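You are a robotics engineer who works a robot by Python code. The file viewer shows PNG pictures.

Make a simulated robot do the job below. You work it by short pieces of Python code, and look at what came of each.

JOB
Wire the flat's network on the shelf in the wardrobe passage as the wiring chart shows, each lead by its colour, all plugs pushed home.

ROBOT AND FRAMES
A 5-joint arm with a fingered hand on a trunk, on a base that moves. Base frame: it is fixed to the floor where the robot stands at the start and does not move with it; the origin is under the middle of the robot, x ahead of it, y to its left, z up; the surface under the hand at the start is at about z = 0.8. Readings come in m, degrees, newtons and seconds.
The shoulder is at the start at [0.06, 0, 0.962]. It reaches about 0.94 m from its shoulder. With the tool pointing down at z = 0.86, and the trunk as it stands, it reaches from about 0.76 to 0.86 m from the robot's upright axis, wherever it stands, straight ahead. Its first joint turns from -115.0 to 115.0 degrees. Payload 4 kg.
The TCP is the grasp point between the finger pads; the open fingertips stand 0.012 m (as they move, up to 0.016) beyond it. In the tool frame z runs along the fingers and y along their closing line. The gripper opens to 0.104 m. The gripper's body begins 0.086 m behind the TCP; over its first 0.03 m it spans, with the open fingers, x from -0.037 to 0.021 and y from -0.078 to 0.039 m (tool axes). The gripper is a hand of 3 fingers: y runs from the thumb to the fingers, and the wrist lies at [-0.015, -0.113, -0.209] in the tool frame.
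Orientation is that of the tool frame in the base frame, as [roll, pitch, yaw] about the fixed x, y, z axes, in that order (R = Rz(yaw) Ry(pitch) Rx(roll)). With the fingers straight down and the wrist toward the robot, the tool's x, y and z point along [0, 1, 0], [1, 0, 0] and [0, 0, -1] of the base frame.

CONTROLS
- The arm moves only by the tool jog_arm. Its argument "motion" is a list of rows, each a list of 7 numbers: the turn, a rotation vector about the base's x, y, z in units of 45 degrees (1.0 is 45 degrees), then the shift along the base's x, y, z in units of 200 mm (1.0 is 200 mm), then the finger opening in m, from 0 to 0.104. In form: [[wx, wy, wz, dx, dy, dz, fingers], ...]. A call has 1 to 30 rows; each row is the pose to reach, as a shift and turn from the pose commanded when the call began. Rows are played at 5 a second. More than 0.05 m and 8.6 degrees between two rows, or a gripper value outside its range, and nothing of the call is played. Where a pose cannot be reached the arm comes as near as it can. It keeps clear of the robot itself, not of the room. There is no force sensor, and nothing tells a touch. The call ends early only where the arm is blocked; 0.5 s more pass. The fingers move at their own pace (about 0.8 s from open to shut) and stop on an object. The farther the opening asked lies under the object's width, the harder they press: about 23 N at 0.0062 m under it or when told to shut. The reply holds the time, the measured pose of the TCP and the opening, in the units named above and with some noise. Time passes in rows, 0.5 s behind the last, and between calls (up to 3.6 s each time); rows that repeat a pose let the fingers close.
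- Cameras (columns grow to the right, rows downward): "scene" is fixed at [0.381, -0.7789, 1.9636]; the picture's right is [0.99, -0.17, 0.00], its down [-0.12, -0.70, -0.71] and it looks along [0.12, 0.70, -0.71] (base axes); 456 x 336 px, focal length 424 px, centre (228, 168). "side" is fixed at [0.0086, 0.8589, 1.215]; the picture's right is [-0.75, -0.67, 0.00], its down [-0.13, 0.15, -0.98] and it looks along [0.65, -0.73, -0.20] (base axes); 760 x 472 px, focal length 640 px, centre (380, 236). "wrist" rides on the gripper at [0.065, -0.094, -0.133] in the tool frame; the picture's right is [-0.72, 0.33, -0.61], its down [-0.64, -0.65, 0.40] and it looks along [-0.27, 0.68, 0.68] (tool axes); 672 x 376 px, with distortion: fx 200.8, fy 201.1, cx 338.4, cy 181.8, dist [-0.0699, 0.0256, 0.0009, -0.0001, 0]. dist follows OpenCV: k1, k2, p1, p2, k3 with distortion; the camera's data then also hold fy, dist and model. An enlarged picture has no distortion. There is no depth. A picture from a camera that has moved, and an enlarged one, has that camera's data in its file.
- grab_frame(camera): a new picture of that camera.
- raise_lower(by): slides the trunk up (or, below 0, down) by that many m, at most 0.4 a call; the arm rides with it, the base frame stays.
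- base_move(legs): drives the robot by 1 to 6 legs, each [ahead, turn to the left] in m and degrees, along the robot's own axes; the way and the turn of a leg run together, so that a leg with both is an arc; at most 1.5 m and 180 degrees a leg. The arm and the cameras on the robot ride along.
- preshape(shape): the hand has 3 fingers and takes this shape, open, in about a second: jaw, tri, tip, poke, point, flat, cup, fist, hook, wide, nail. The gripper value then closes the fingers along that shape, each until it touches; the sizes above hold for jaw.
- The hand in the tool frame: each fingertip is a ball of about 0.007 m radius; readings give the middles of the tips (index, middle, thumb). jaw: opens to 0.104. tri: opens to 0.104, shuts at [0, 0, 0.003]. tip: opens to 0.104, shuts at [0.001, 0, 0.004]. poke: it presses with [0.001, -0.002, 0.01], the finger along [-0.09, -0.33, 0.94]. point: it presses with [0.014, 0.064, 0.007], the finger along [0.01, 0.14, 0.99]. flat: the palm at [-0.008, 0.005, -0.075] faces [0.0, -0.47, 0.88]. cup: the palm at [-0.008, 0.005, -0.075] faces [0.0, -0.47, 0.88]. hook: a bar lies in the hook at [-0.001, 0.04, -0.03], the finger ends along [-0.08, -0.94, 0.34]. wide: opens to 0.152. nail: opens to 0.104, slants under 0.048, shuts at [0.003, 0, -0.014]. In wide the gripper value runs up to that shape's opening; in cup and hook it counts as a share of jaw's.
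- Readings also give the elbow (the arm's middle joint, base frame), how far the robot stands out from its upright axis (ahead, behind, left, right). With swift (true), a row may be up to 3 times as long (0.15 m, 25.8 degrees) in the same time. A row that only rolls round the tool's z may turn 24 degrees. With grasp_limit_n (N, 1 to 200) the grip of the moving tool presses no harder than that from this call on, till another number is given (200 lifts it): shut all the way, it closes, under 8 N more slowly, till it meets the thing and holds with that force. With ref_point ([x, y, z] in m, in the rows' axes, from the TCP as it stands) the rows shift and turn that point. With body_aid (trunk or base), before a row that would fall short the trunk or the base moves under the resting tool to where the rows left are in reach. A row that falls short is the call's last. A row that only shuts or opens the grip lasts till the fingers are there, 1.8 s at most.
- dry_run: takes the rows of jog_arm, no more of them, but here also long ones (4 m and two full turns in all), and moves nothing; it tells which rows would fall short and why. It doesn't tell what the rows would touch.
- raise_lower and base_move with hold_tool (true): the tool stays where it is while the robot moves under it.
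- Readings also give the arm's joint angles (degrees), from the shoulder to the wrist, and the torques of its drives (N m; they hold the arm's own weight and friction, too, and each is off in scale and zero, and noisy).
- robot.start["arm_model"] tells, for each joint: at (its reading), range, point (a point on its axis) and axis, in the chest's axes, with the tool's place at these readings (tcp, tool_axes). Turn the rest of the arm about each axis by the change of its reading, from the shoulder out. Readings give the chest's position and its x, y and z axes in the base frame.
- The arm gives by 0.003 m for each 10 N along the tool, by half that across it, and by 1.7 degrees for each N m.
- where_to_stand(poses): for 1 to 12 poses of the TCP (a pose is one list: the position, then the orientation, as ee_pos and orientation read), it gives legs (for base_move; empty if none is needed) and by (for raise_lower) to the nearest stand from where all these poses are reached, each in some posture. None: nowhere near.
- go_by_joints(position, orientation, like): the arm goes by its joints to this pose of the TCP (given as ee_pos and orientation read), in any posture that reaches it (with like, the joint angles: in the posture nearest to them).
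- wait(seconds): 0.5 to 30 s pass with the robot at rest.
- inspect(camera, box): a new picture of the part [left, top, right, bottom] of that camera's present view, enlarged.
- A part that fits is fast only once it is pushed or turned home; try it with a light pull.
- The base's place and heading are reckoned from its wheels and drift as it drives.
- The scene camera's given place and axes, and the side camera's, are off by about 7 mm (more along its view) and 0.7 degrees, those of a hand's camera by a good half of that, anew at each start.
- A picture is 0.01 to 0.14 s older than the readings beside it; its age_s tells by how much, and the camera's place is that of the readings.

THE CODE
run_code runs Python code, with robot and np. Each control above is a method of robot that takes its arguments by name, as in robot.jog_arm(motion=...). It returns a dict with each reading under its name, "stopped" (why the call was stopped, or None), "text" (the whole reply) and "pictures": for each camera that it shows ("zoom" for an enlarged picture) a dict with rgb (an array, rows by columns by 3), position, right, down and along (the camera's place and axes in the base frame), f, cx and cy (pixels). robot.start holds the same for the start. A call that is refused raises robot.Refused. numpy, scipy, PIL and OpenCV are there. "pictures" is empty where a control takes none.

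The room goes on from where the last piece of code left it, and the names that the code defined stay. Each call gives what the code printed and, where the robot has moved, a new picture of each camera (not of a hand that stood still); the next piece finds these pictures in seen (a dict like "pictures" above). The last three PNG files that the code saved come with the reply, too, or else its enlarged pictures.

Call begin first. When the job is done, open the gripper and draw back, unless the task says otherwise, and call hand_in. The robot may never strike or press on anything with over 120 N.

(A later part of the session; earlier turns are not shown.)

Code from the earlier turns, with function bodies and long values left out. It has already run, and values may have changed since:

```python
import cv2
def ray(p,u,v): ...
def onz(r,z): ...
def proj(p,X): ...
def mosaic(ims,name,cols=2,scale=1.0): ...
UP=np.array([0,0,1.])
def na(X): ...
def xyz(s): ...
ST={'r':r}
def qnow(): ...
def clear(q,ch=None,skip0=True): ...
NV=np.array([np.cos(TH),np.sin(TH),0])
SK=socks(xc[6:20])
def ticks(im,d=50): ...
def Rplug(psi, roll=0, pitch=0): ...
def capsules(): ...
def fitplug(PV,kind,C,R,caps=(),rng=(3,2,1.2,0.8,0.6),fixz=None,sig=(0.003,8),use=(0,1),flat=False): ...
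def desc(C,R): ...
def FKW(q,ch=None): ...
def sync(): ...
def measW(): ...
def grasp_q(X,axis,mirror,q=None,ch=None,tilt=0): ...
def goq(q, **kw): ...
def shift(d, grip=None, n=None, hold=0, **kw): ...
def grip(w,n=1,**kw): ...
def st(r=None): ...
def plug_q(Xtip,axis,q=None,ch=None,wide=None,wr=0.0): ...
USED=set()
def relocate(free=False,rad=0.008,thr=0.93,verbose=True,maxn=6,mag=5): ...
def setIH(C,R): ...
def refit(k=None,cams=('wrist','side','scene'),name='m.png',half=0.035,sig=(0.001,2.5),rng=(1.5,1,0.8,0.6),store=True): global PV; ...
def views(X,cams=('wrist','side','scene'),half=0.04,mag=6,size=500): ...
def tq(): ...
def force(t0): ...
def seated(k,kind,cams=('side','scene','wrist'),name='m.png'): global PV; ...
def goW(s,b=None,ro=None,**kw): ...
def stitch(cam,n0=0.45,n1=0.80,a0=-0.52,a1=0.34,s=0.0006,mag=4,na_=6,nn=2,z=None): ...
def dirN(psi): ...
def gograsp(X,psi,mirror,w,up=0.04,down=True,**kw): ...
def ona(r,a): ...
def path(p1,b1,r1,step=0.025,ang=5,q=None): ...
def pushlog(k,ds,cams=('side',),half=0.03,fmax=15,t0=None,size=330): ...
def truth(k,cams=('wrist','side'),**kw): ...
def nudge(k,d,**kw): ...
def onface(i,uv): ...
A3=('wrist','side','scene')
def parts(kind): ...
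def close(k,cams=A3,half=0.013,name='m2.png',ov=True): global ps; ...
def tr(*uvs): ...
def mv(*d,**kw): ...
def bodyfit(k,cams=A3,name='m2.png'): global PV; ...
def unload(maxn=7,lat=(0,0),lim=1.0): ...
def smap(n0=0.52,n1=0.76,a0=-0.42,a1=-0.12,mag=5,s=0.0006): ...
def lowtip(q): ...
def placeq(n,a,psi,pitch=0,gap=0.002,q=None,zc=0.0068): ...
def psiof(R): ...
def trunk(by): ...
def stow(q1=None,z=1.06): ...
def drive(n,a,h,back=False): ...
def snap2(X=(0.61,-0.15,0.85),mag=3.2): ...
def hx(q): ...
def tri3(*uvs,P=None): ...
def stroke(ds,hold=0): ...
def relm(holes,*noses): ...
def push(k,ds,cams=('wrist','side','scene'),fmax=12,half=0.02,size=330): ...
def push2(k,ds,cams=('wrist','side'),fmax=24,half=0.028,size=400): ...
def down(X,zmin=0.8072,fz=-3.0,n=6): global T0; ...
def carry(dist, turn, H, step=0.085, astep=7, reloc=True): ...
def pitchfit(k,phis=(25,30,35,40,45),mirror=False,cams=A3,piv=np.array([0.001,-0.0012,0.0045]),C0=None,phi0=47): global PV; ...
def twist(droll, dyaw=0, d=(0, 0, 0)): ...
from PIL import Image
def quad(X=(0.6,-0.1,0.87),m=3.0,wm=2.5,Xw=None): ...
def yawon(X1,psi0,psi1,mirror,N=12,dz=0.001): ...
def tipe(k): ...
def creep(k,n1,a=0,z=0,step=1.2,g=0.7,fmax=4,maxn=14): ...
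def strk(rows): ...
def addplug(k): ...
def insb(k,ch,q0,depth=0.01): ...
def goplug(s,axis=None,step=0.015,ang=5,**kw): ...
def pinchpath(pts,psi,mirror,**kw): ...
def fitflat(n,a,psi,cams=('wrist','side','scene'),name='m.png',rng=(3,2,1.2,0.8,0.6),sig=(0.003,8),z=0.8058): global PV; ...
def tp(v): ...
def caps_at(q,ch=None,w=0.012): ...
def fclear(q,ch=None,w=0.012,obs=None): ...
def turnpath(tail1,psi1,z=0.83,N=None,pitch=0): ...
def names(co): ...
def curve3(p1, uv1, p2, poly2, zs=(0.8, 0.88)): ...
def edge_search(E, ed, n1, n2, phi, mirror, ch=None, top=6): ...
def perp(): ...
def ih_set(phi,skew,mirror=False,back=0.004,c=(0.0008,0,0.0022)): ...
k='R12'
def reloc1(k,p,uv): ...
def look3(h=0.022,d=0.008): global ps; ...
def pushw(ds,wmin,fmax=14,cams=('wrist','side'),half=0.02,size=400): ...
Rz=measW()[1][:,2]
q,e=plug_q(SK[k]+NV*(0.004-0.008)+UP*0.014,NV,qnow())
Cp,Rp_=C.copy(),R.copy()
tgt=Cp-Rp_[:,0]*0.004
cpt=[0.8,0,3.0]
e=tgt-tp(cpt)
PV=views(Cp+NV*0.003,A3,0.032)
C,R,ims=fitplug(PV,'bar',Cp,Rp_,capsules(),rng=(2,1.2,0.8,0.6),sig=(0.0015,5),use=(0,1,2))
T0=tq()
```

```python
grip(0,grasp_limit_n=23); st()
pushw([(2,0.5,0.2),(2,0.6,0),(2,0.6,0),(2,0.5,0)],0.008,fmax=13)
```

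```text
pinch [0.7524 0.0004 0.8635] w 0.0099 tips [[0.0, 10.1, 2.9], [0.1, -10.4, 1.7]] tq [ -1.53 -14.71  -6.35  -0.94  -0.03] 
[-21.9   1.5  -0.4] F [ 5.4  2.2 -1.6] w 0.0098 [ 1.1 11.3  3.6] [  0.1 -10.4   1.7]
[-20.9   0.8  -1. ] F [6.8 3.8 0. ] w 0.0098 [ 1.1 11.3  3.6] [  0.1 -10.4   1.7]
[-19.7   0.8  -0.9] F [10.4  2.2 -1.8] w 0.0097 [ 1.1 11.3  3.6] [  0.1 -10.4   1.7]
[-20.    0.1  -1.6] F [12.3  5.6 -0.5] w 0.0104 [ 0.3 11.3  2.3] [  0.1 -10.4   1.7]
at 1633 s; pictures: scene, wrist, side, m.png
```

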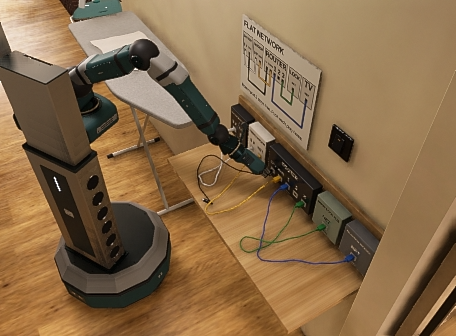

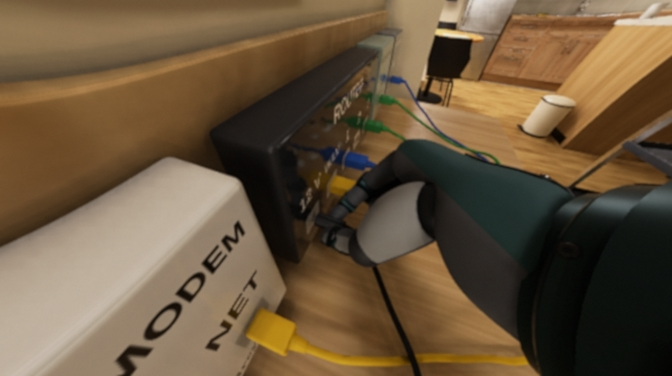

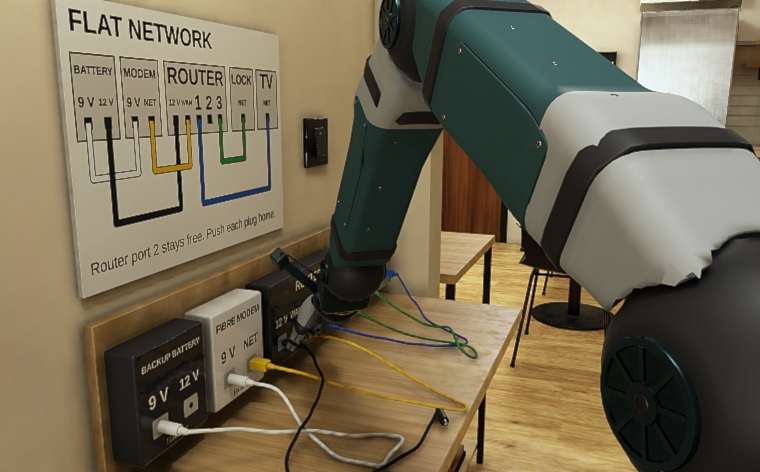

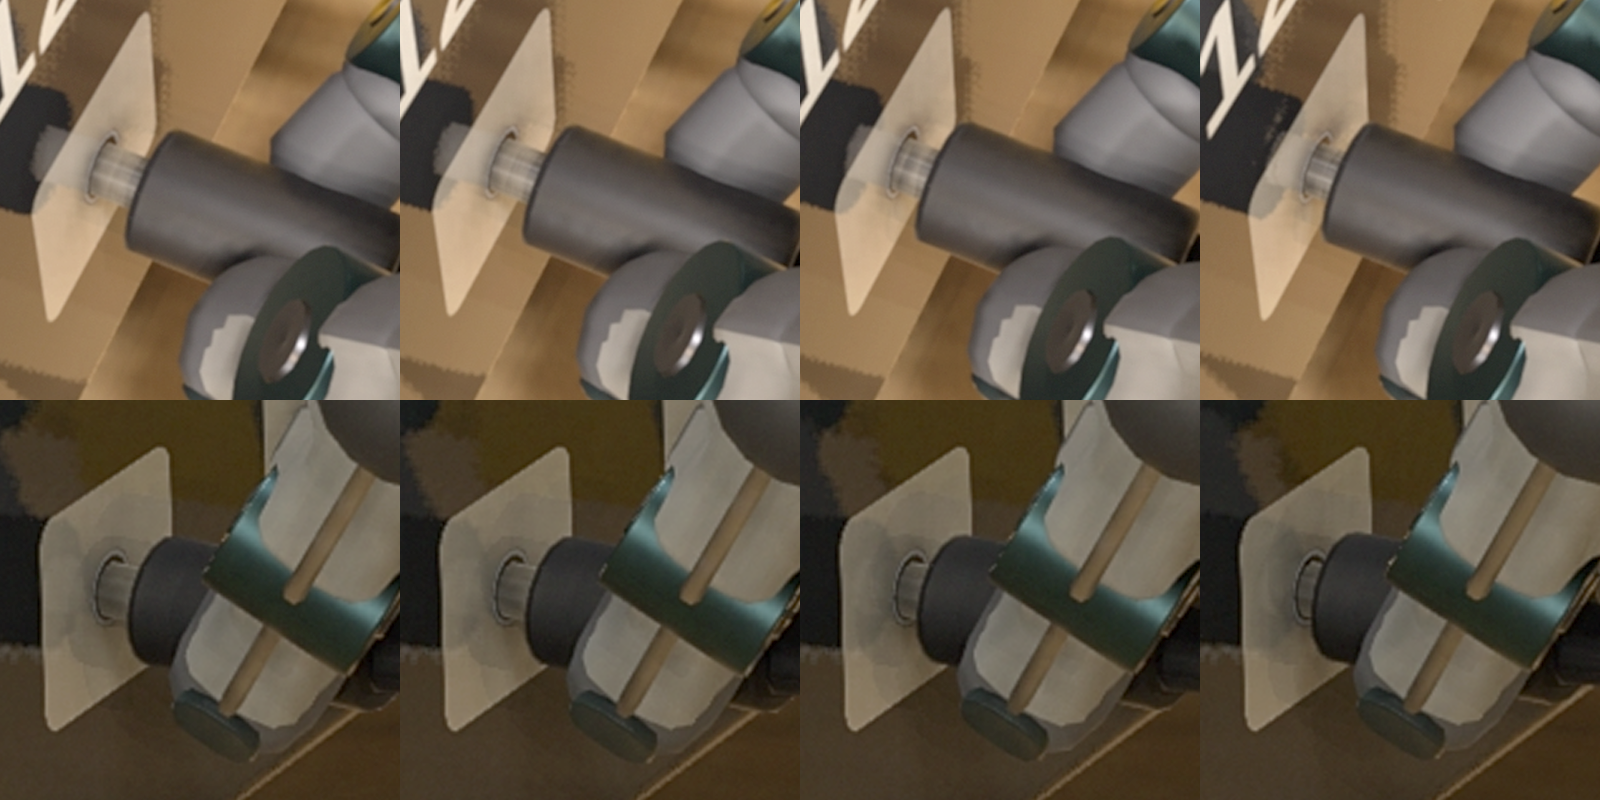

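```python
def tilt(dep):
    global PV
    C=SK[k]+NV*(dep-0.023); R=Rplug(0,0); PV=views(C+NV*0.003,A3,0.03)
    # register the hand camera on nothing: just fit
    C,R,ims=fitplug(PV,'bar',C,R,capsules(),rng=(2,1.2,0.8,0.6),sig=(0.0015,6),use=(0,2)); mosaic(ims,'m.png',3); print(desc(C,R),np.round(na(C-SK[k])*1000,1)); return C,R
_=tilt(0.0063)
```

```text
n,a,z [ 0.7576 -0.0001  0.8631] psi -0.3 pitch -3.5 roll 14.6 [-17.1   0.2  -0.7]
at 1633 s; pictures: m.png
```

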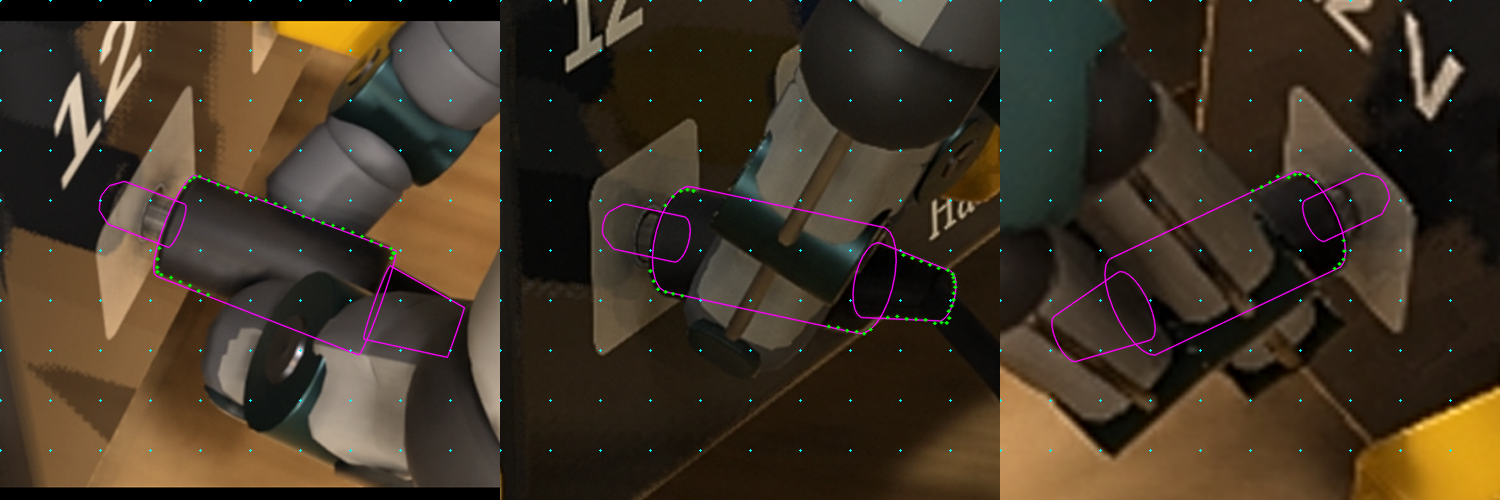

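```python
pushw([(1.2,0.1,1.2),(1.5,0.2,0.3),(1.5,0.2,0),(1.5,0.2,0)],0.007,fmax=18)
```

```text
[-16.1   1.5   0.4] F [11.4  3.9 -1.7] w 0.0104 [ 2.5 10.5  3. ] [  0.1 -10.4   1.7]
[-16.3   2.1   1.2] F [13.5  3.6 -1.5] w 0.0104 [ 2.5 10.5  3. ] [  0.1 -10.4   1.7]
[-16.3   2.1   1.1] F [13.5  4.  -1.1] w 0.0104 [ 2.5 10.5  3. ] [  0.1 -10.4   1.7]
[-15.8   2.4   1.3] F [15.8  5.8  0.2] w 0.0104 [ 0.  10.8  3.1] [  0.1 -10.3   1.3]
at 1635 s; pictures: scene, wrist, side, m.png
```

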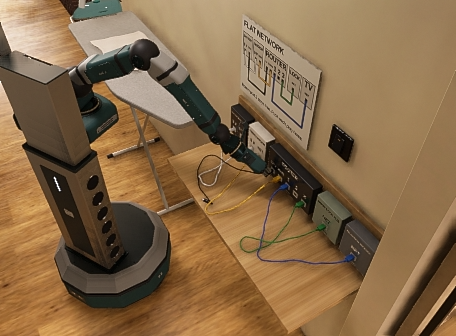

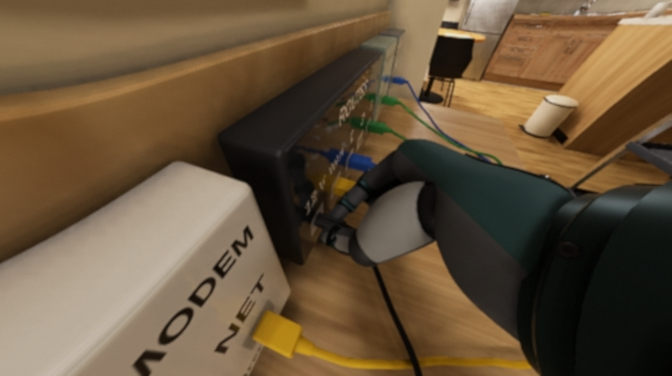

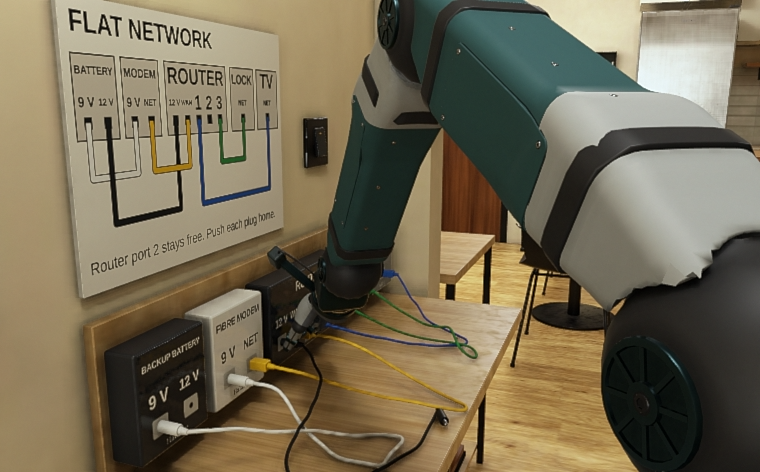

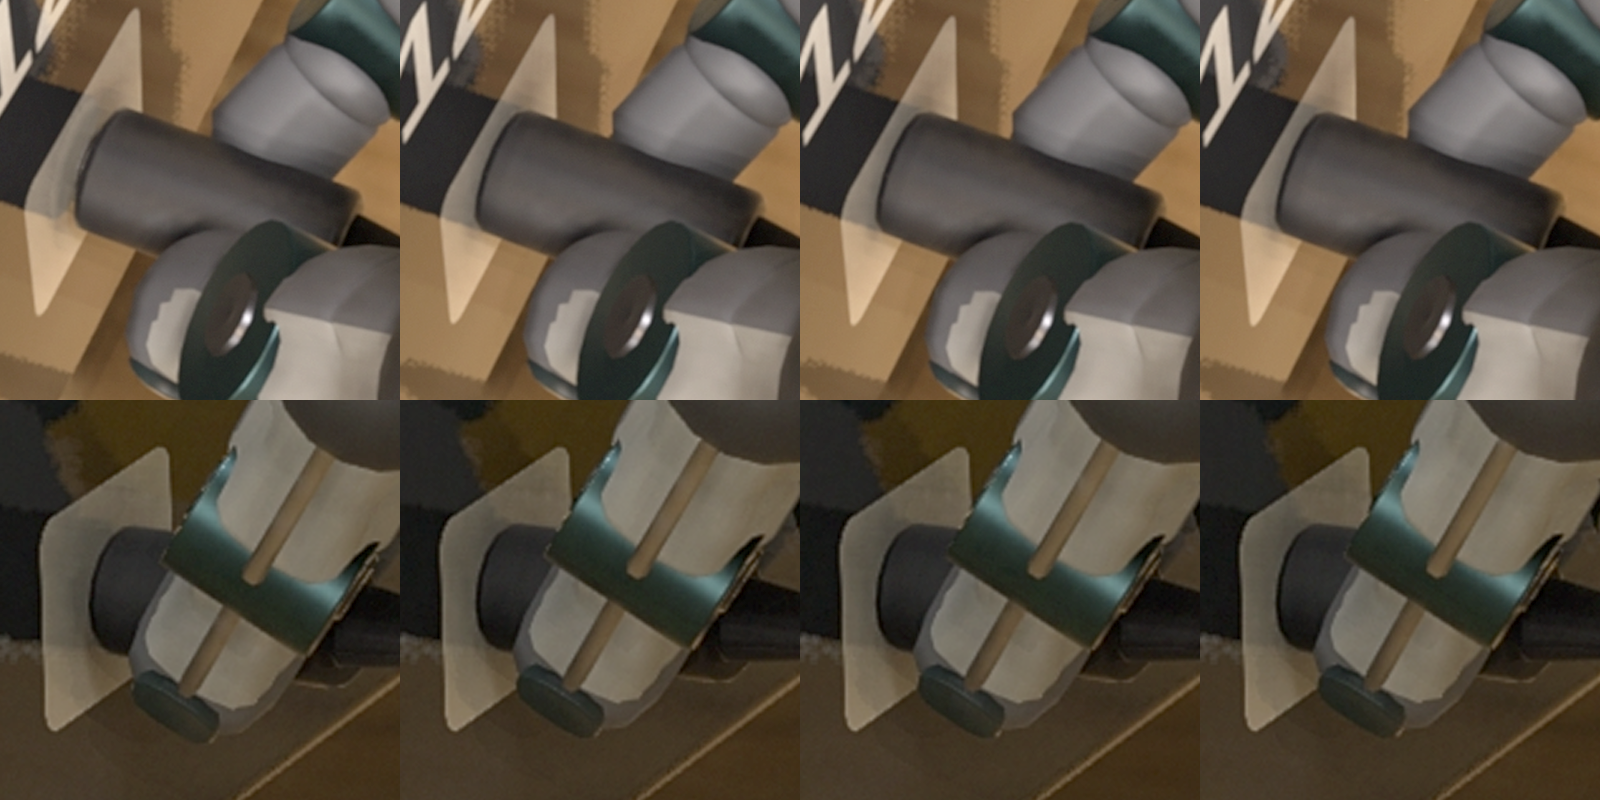

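```python
unload(lat=(-0.25,-0.1),lim=1.5); st()
grip(0,grasp_limit_n=8); grip(0.016,2); grip(0.021,1); Rz=measW()[1][:,2]; shift(-Rz*0.025,n=4,mincl=-0.006); shift(-Rz*0.02+UP*0.02,n=3)
USED.add('R12'); addplug('R12')
seated('R12','bar')
```

```text
unloaded [1.4 4.3 0.4]
pinch [0.759  0.0014 0.8636] w 0.0104 tips [[0.6, 11.0, 3.0], [1.0, -11.0, 1.8]] tq [ -3.06 -14.61  -6.35  -0.67  -0.05] 
R12 gap mm -0.4 [-12.6   1.4   0.1] n,a,z [0.7621 0.0011 0.8639] psi -2.3 pitch -0.1 roll 0.0
at 1643 s; pictures: scene, wrist, side, m.png
```

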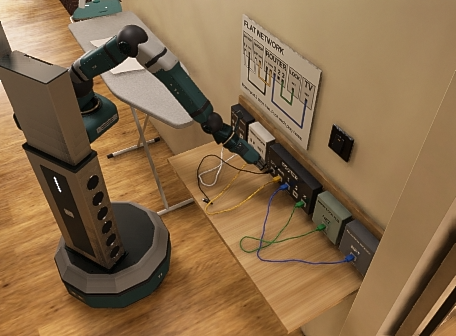

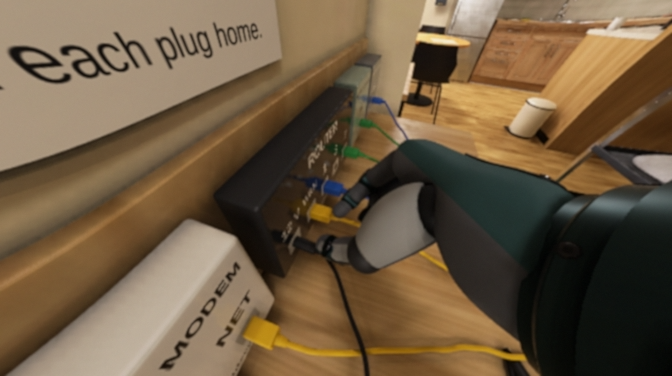

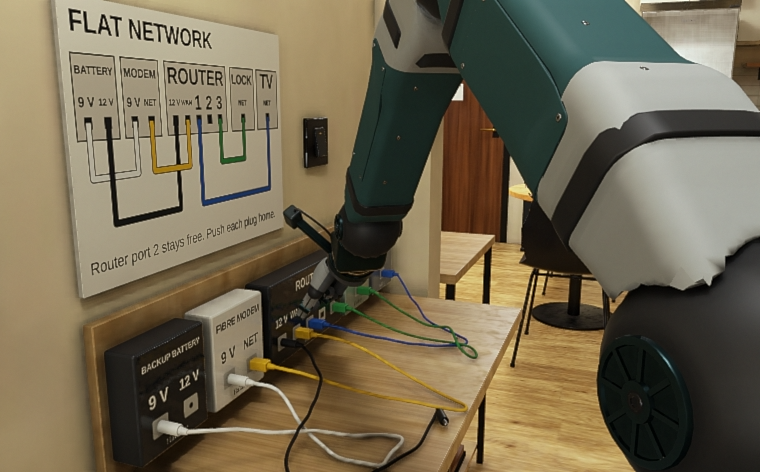

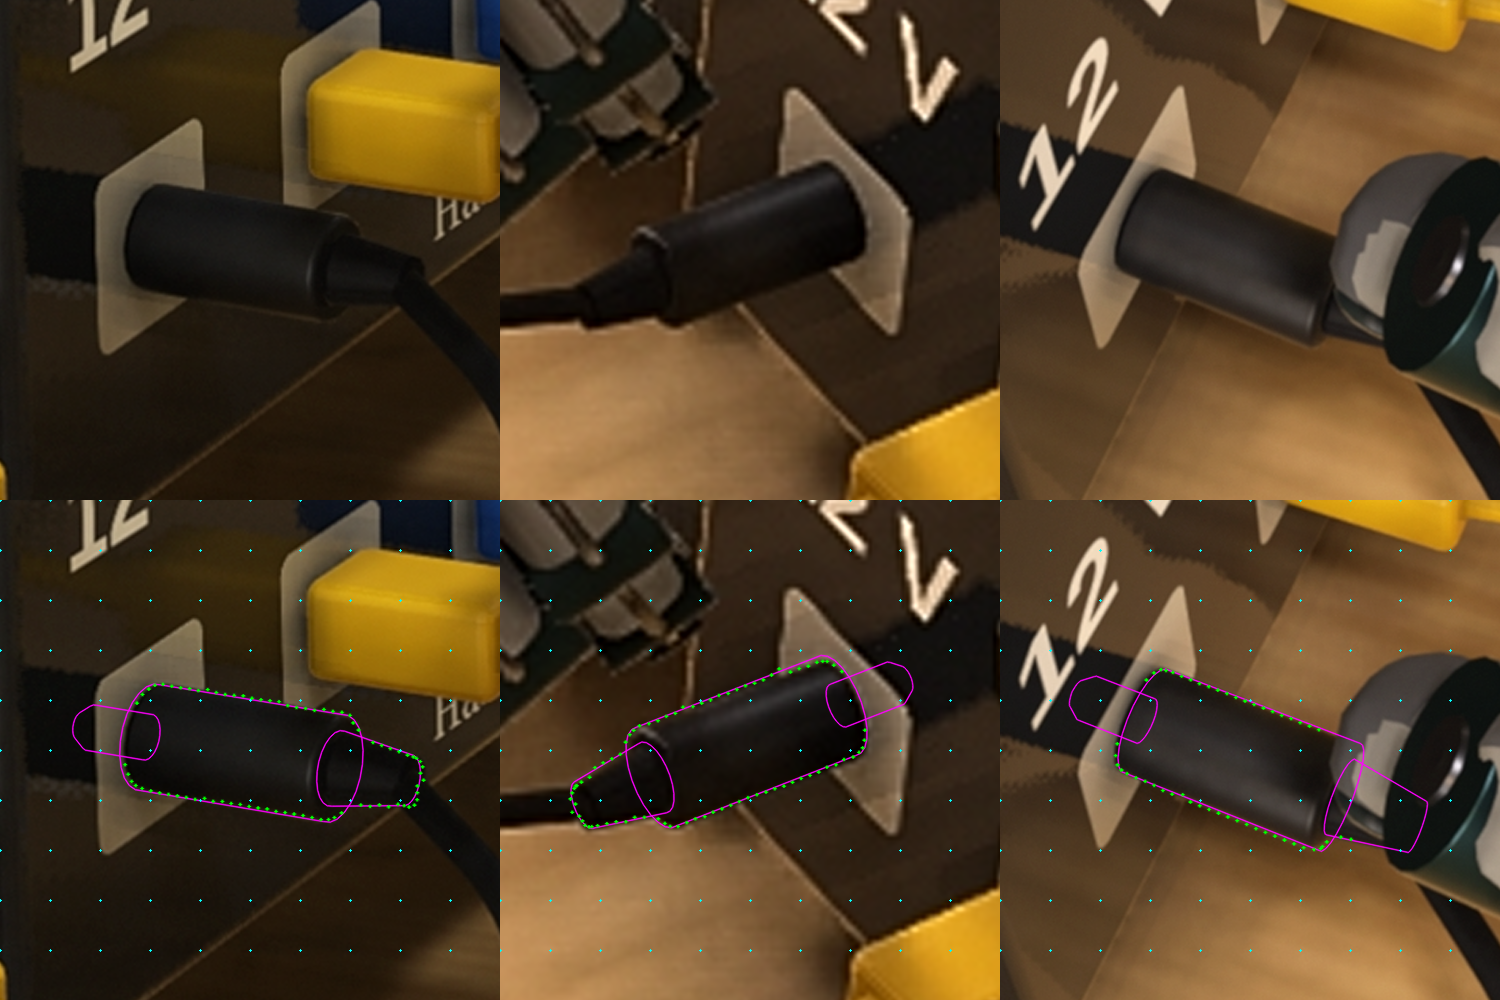

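```python
goW((0.60,0.10,0.97),50,15,ang=6)
relocate(thr=0.86)
im=stitch('scene',n0=0.44,n1=0.80,a0=-0.12,a1=0.34,s=0.0005,na_=3); Image.fromarray(np.asarray(im)).save('top2.png')
ps=views(xyz((0.52,0.03,0.806)),A3,0.06); mosaic([ticks(np.clip((np.asarray(p['rgb'])/255.)**0.8*255,0,255).astype(np.uint8)) for p in ps],'m.png',3)
```

```text
reloc ['B12', 'R2'] d(n,a,z) mm [-0.9  0.3 -0.7] rot [ 0.04  0.03 -0.05] res mm 0.01
at 1645 s; pictures: scene, wrist, side, top2.png, m.png
```

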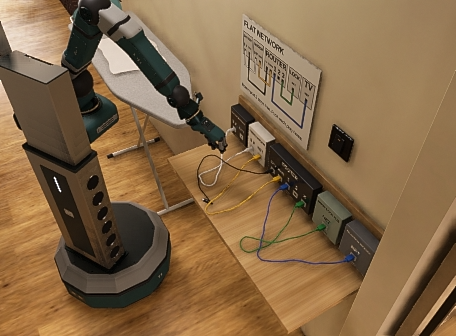

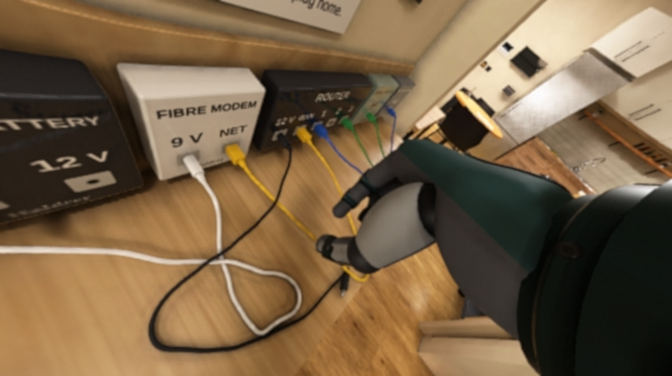

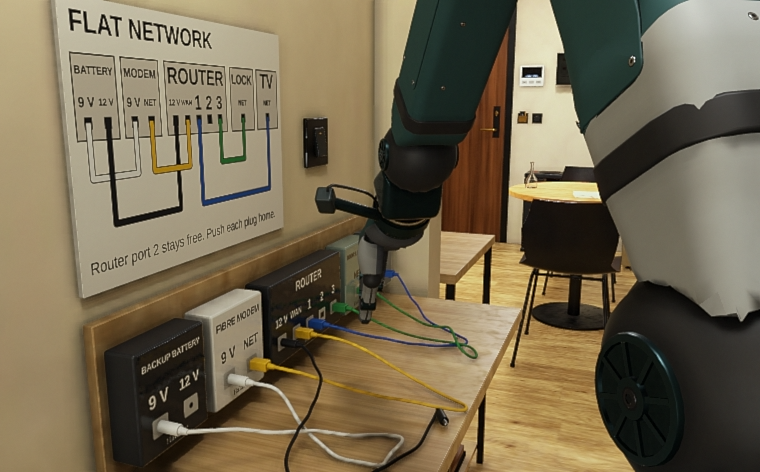

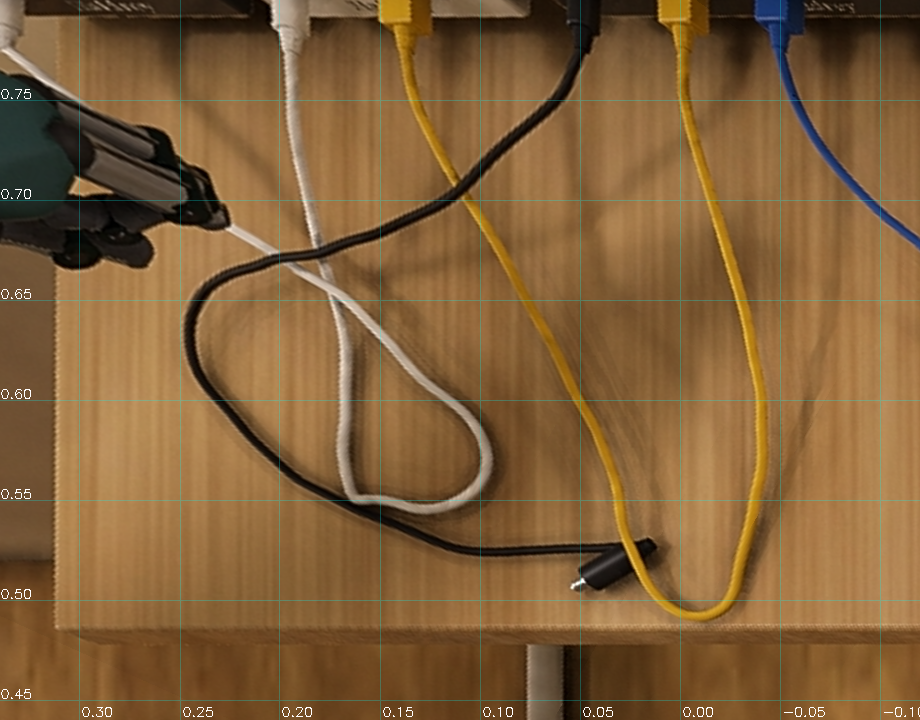

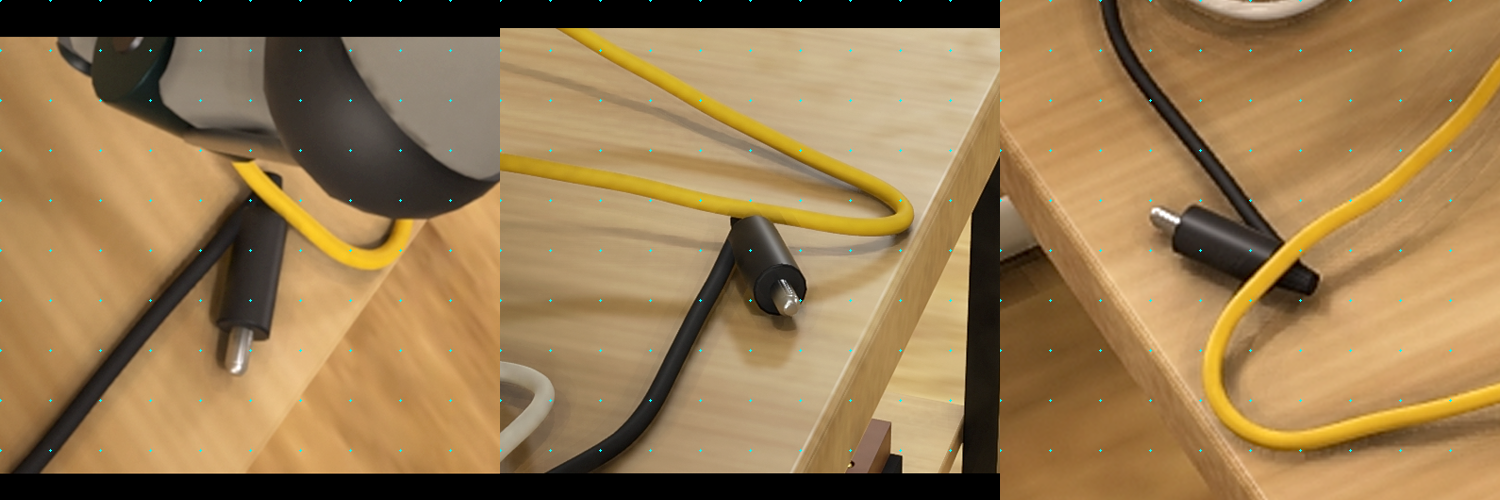

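```python
print([np.round(na(onz(ray(ps[2],*uv),0.8012)),4) for uv in [(240,220),(200,165),(160,110),(130,70),(112,30)]])
Xs=xyz((0.5255,0.088,0.807))
for psi in (-100,-106,-112,-118):
    q,phi,e=grasp_q(Xs,dirN(psi),True,[85,45,120,-30,-40]); print(psi,q.round(1),round(phi,1),round(e,2),clear(q))
for phi in (12,16,20,25):
    ih_set(phi,-3,back=0.003,c=(0.0003,0,0.0055)); q,e=insb('B12',None,[60,50,80,30,80],0.005); print(phi,q.round(0),'%.1f'%e,'yincl %.0f'%np.degrees(np.arcsin(-FKW(q)[1][2,1])),fclear(q,None,0.02),clear(q))
```

```text
[array([0.5243, 0.0434, 0.8012]), array([0.5243, 0.0639, 0.8012]), array([0.5242, 0.0849, 0.8012]), array([0.524 , 0.1004, 0.8012]), array([0.5264, 0.1146, 0.8012])]
-100 [ 86.2  48.7 130.3 -59.2 -64.4] 51.5 0.0 (np.float64(0.0213), 'h1', 'shelf')
-106 [ 86.8  44.4 128.2 -45.2 -54.7] 40.4 0.0 (np.float64(0.0268), 'h1', 'shelf')
-112 [ 87.3  42.3 126.  -35.8 -46.3] 32.2 0.0 (np.float64(0.0301), 'h1', 'shelf')
-118 [ 87.9  41.4 124.  -29.3 -38.5] 25.6 0.0 (np.float64(0.0323), 'h1', 'shelf')
12 [66. 45. 90. 36. 63.] 0.0 yincl 32 {'pM9': (15.2, 'i3'), 'dev': (12.1, 't2')} (np.float64(0.0051), 'h8', 'wall')
16 [66. 43. 94. 29. 65.] 0.0 yincl 30 {'pM9': (16.5, 'i3'), 'dev': (13.3, 't1')} (np.float64(0.0156), 'h8', 'wall')
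20 [66. 41. 99. 23. 67.] 0.0 yincl 29 {'pM9': (17.7, 'i3'), 'dev': (13.4, 't1')} (np.float64(0.0199), 'h1', 'pM9')
25 [ 66.  40. 103.  15.  70.] 0.0 yincl 27 {'pM9': (19.2, 'i3'), 'dev': (13.5, 't1')} (np.float64(0.0218), 'h1', 'pM9')
at 1645 s; pictures: none, as the robot has not moved
```

```python
im=stitch('scene',n0=0.44,n1=0.80,a0=-0.12,a1=0.34,s=0.0005,na_=3)
Image.fromarray(np.asarray(im)).save('top2.png')
```

```text
at 1645 s; pictures: top2.png
```

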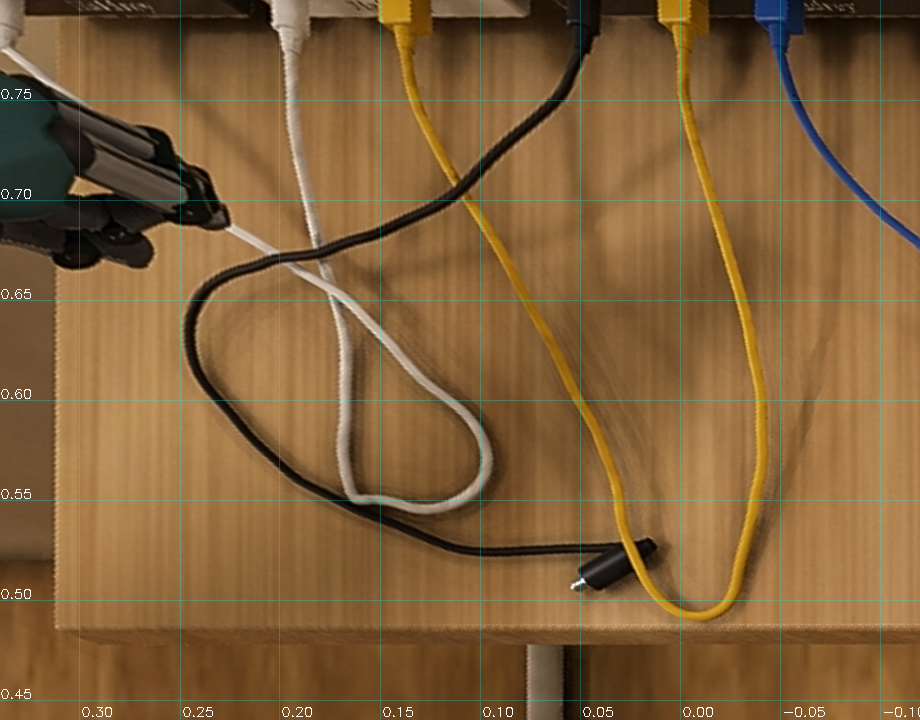

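```python
Xs=xyz((0.524,0.088,0.807))
for psi in (-100,-106,-112,-118):
    q,phi,e=grasp_q(Xs,dirN(psi),True); print(psi,q.round(1),round(phi,1),round(e,2),clear(q))
gograsp(Xs,-114,True,0.02)
st()
```

```text
-100 [ 86.3  48.8 130.5 -59.8 -64.6] 51.8 0.0 (np.float64(0.0211), 'h1', 'shelf')
-106 [ 86.9  44.4 128.4 -45.5 -54.9] 40.6 0.0 (np.float64(0.0267), 'h1', 'shelf')
-112 [ 87.5  42.3 126.2 -36.1 -46.5] 32.4 0.0 (np.float64(0.03), 'h1', 'shelf')
-118 [ 88.1  41.3 124.2 -29.6 -38.7] 25.8 0.0 (np.float64(0.0322), 'h1', 'shelf')
q [ 87.7  41.9 125.5 -33.7 -43.8] phi 30.0 err 0.00 (np.float64(0.0309), 'h1', 'shelf')
pinch [0.5237 0.087  0.8182] w 0.0226 tips [[-0.2, 17.6, 4.0], [-0.3, -17.7, 2.5]] tq [ -0.83 -11.07  -3.55  -0.93   0.05] 
at 1649 s; pictures: scene, wrist, side
```

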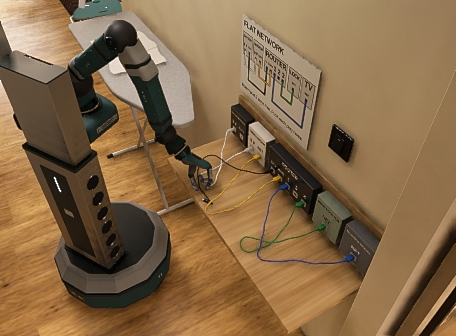

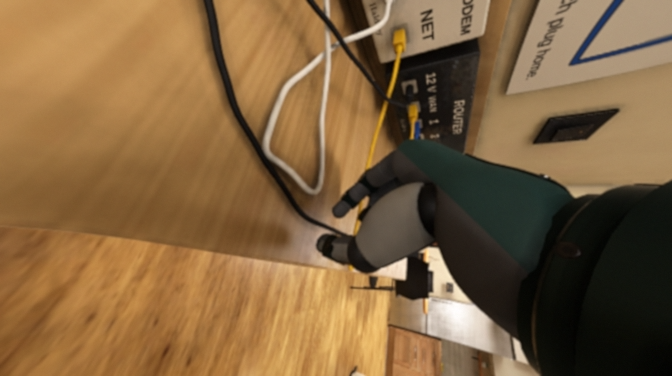

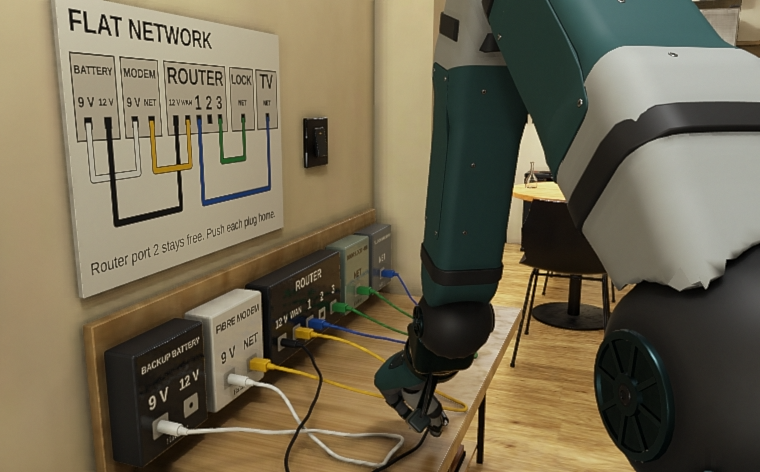

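```python
ps=views(xyz((0.524,0.07,0.806)),half=0.06); mosaic([p['rgb'] for p in ps],'m.png',3)
```

```text
at 1649 s; pictures: m.png
```

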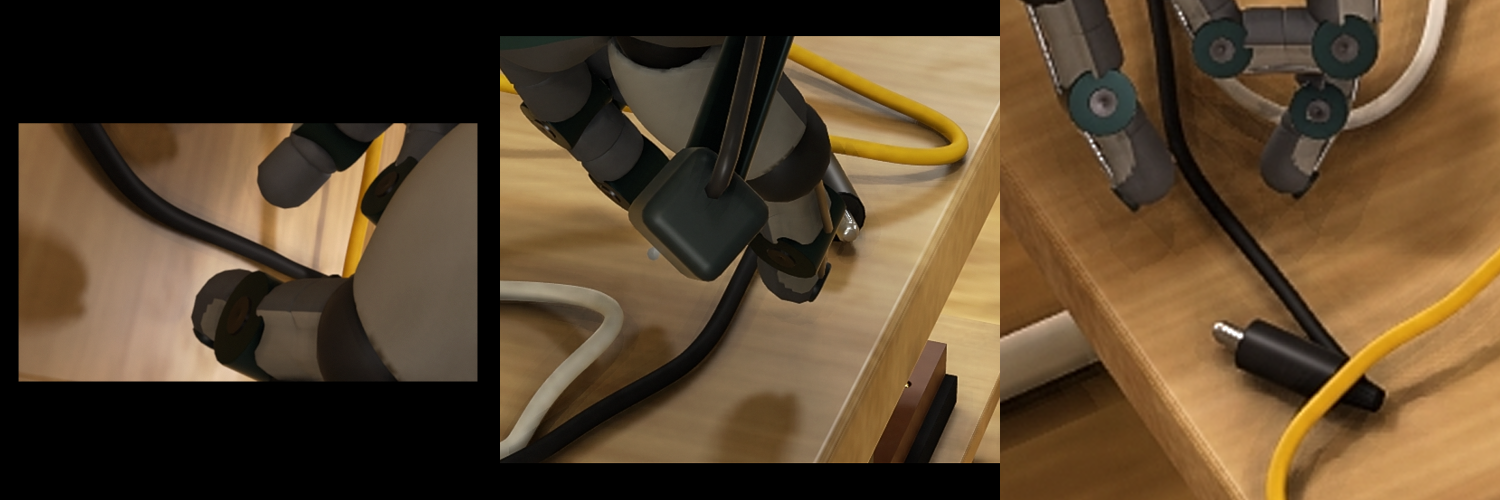

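```python
down(Xs,zmin=0.8055,fz=-2.5,n=7)
grip(0.010,2); grip(0,grasp_limit_n=6); st()
ps=views(xyz((0.524,0.07,0.806)),half=0.06); mosaic([p['rgb'] for p in ps],'m.png',3)
```

```text
[0.5249 0.0869 0.8123] [-0.2  0.2  0. ]
[0.5239 0.089  0.8101] [-0.4  0.6  0.8]
[0.5235 0.0889 0.8087] [ 0.6 -0.7 -1. ]
[0.5232 0.0876 0.8087] [ 0.5 -0.8 -1.1]
[0.5234 0.0875 0.8084] [-0.2  2.2  0.5]
[0.524  0.0874 0.8065] [-1.4  3.8 -1.8]
[0.5238 0.0874 0.8078] [-0.8  2.7 -3.7]
pinch [0.5247 0.0881 0.8073] w 0.0098 tips [[1.9, 5.8, 1.9], [1.9, -6.2, 1.2]] tq [ 0.39 -8.92 -0.82  0.29  0.02]
at 1656 s; pictures: scene, wrist, side, m.png
```

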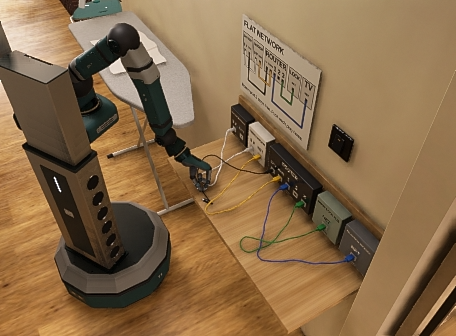

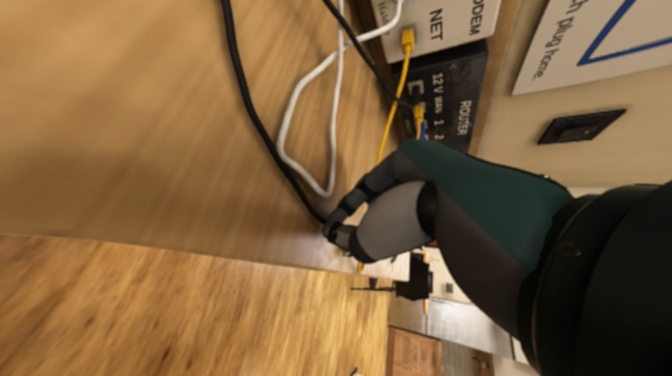

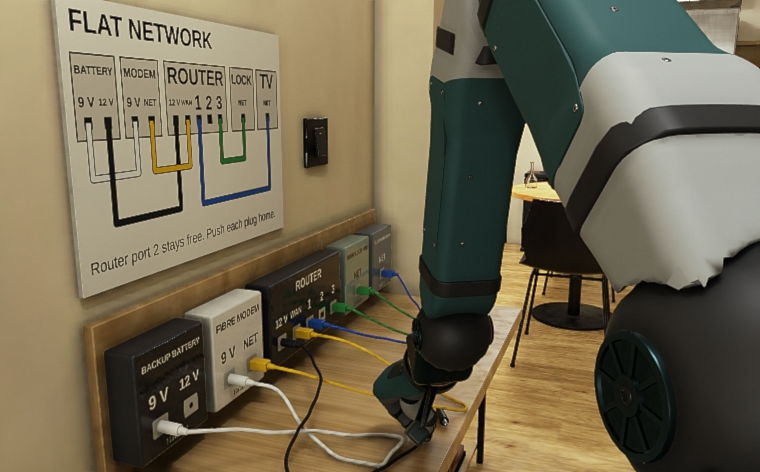

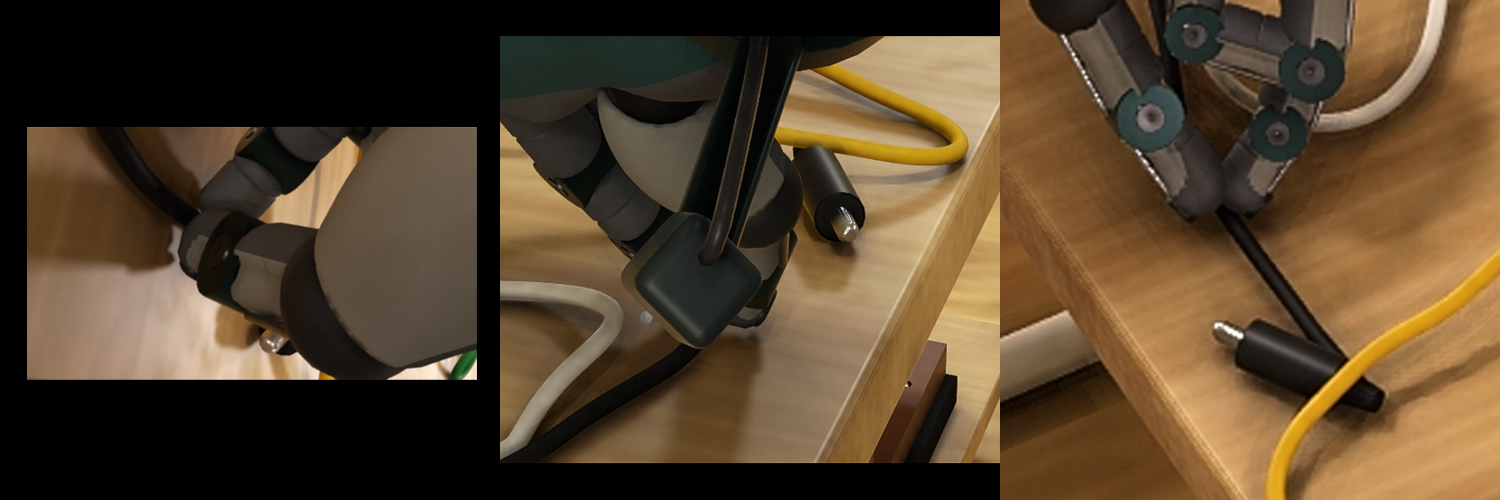

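```python
z=0.8068
pinchpath([(0.528,0.091,z),(0.532,0.095,z),(0.534,0.101,z),(0.535,0.108,z),(0.535,0.115,z)],-114,True)
ps=views(xyz((0.524,0.07,0.806)),half=0.07); mosaic([p['rgb'] for p in ps],'m.png',3)
```

```text
pinch [0.5354 0.1125 0.8055] w 0.0089 tips [[2.1, 4.7, 2.6], [-0.3, -5.6, 1.2]] tq [-0.92 -8.    0.09  0.78  0.14]
at 1657 s; pictures: scene, wrist, side, m.png
```

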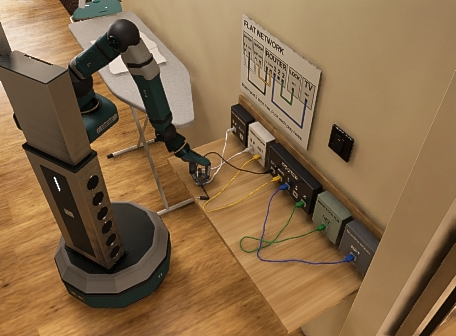

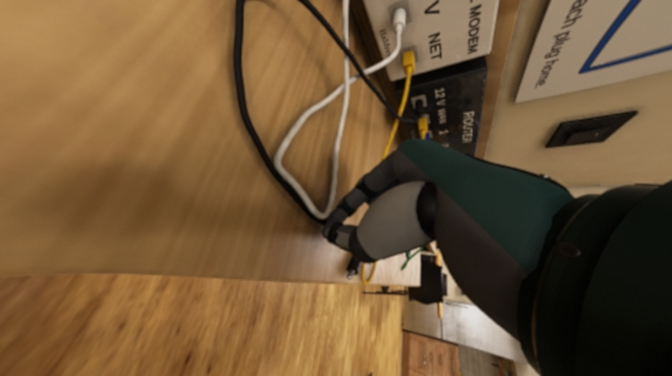

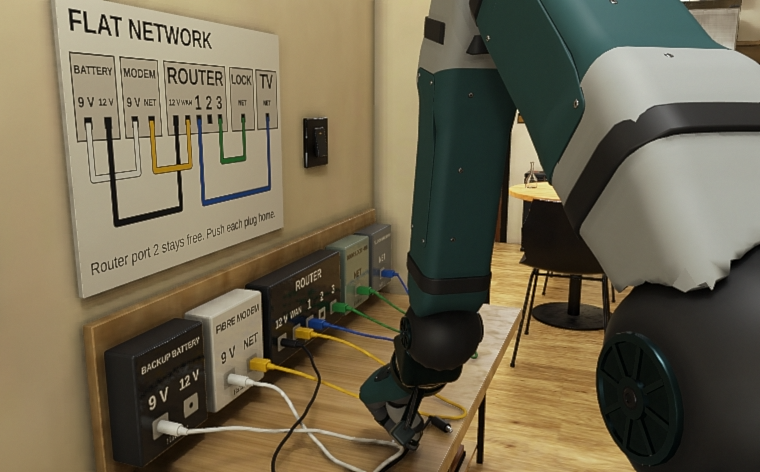

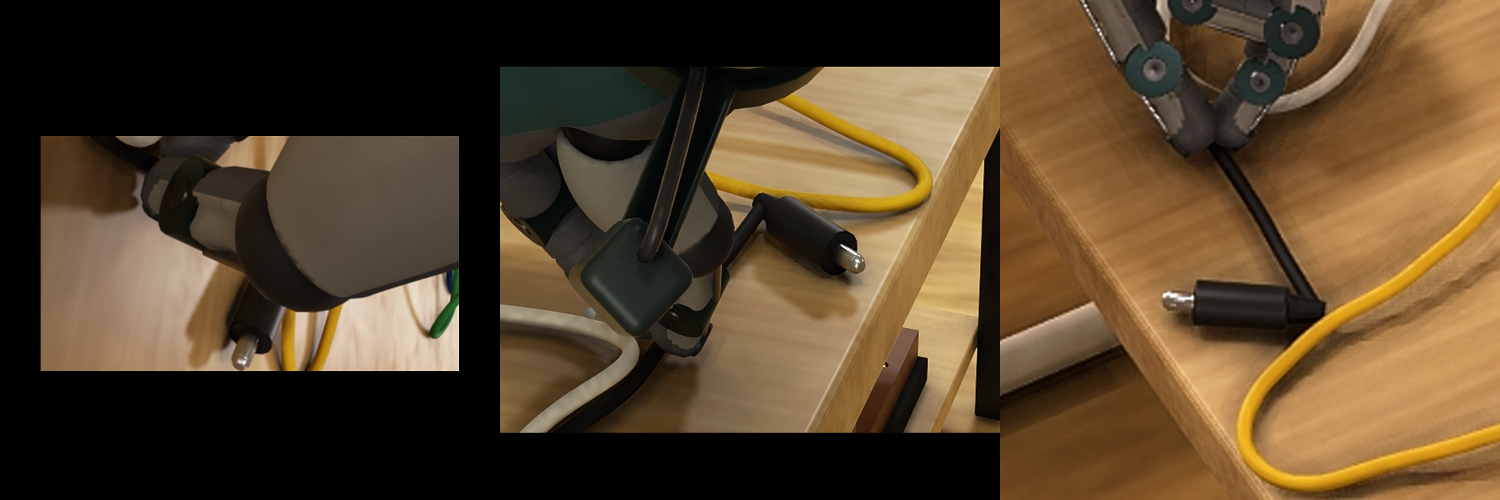

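```python
pinchpath([(0.538,0.122,z),(0.541,0.129,z),(0.543,0.136,z),(0.544,0.143,z)],-114,True)
ps=views(xyz((0.53,0.09,0.806)),half=0.07); mosaic([p['rgb'] for p in ps],'m.png',3)
```

```text
pinch [0.5443 0.1432 0.8066] w 0.0089 tips [[2.1, 4.7, 2.6], [-0.3, -5.6, 1.2]] tq [-1.21 -8.54 -0.42  0.48  0.12]
at 1658 s; pictures: scene, wrist, side, m.png
```

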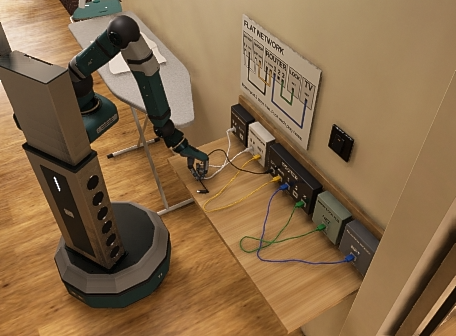

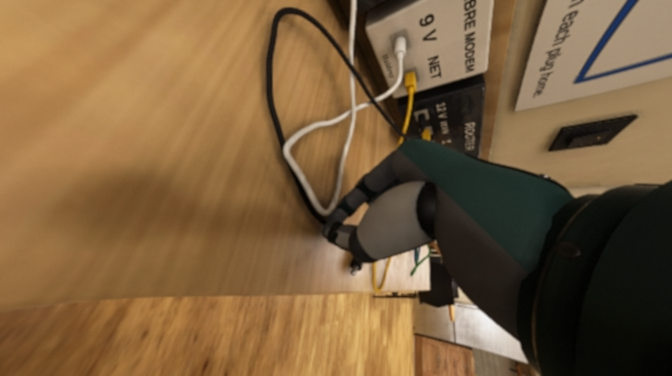

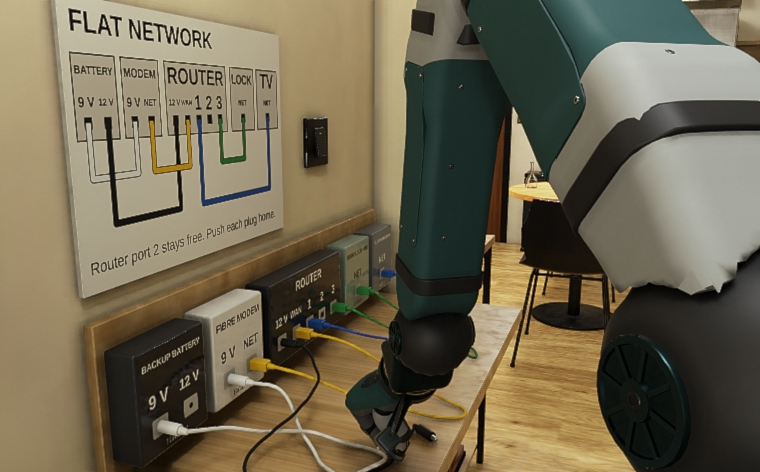

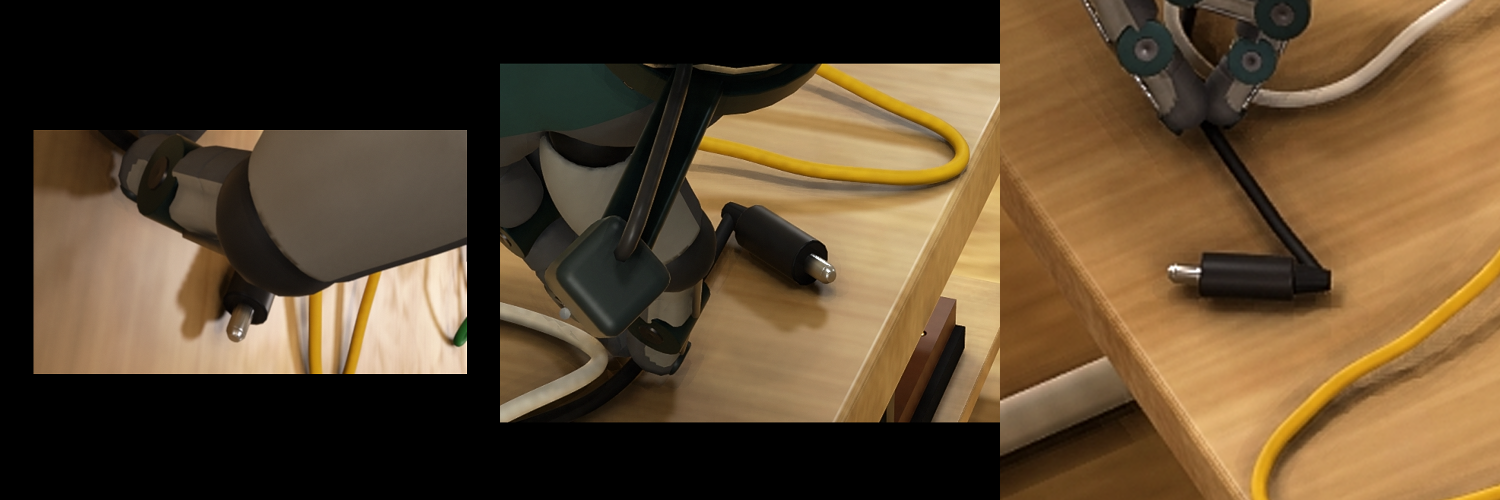

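```python
grip(0.008,1,grasp_limit_n=6); grip(0.016,2)
shift(UP*0.012,n=2); shift(UP*0.05,n=3)
goW((0.58,0.17,0.93),60,ST.get('ro',None) if False else None)
im=stitch('scene',n0=0.44,n1=0.80,a0=-0.12,a1=0.34,s=0.0005,na_=3)
Image.fromarray(np.asarray(im)).save('top2.png'); st()
```

```text
pinch [0.5772 0.1715 0.9253] w 0.0181 tips [[0.0, 14.6, 4.8], [-0.3, -16.2, 2.9]] tq [-0.38 -9.45 -6.36 -0.73  0.01]
at 1664 s; pictures: scene, wrist, side, top2.png
```

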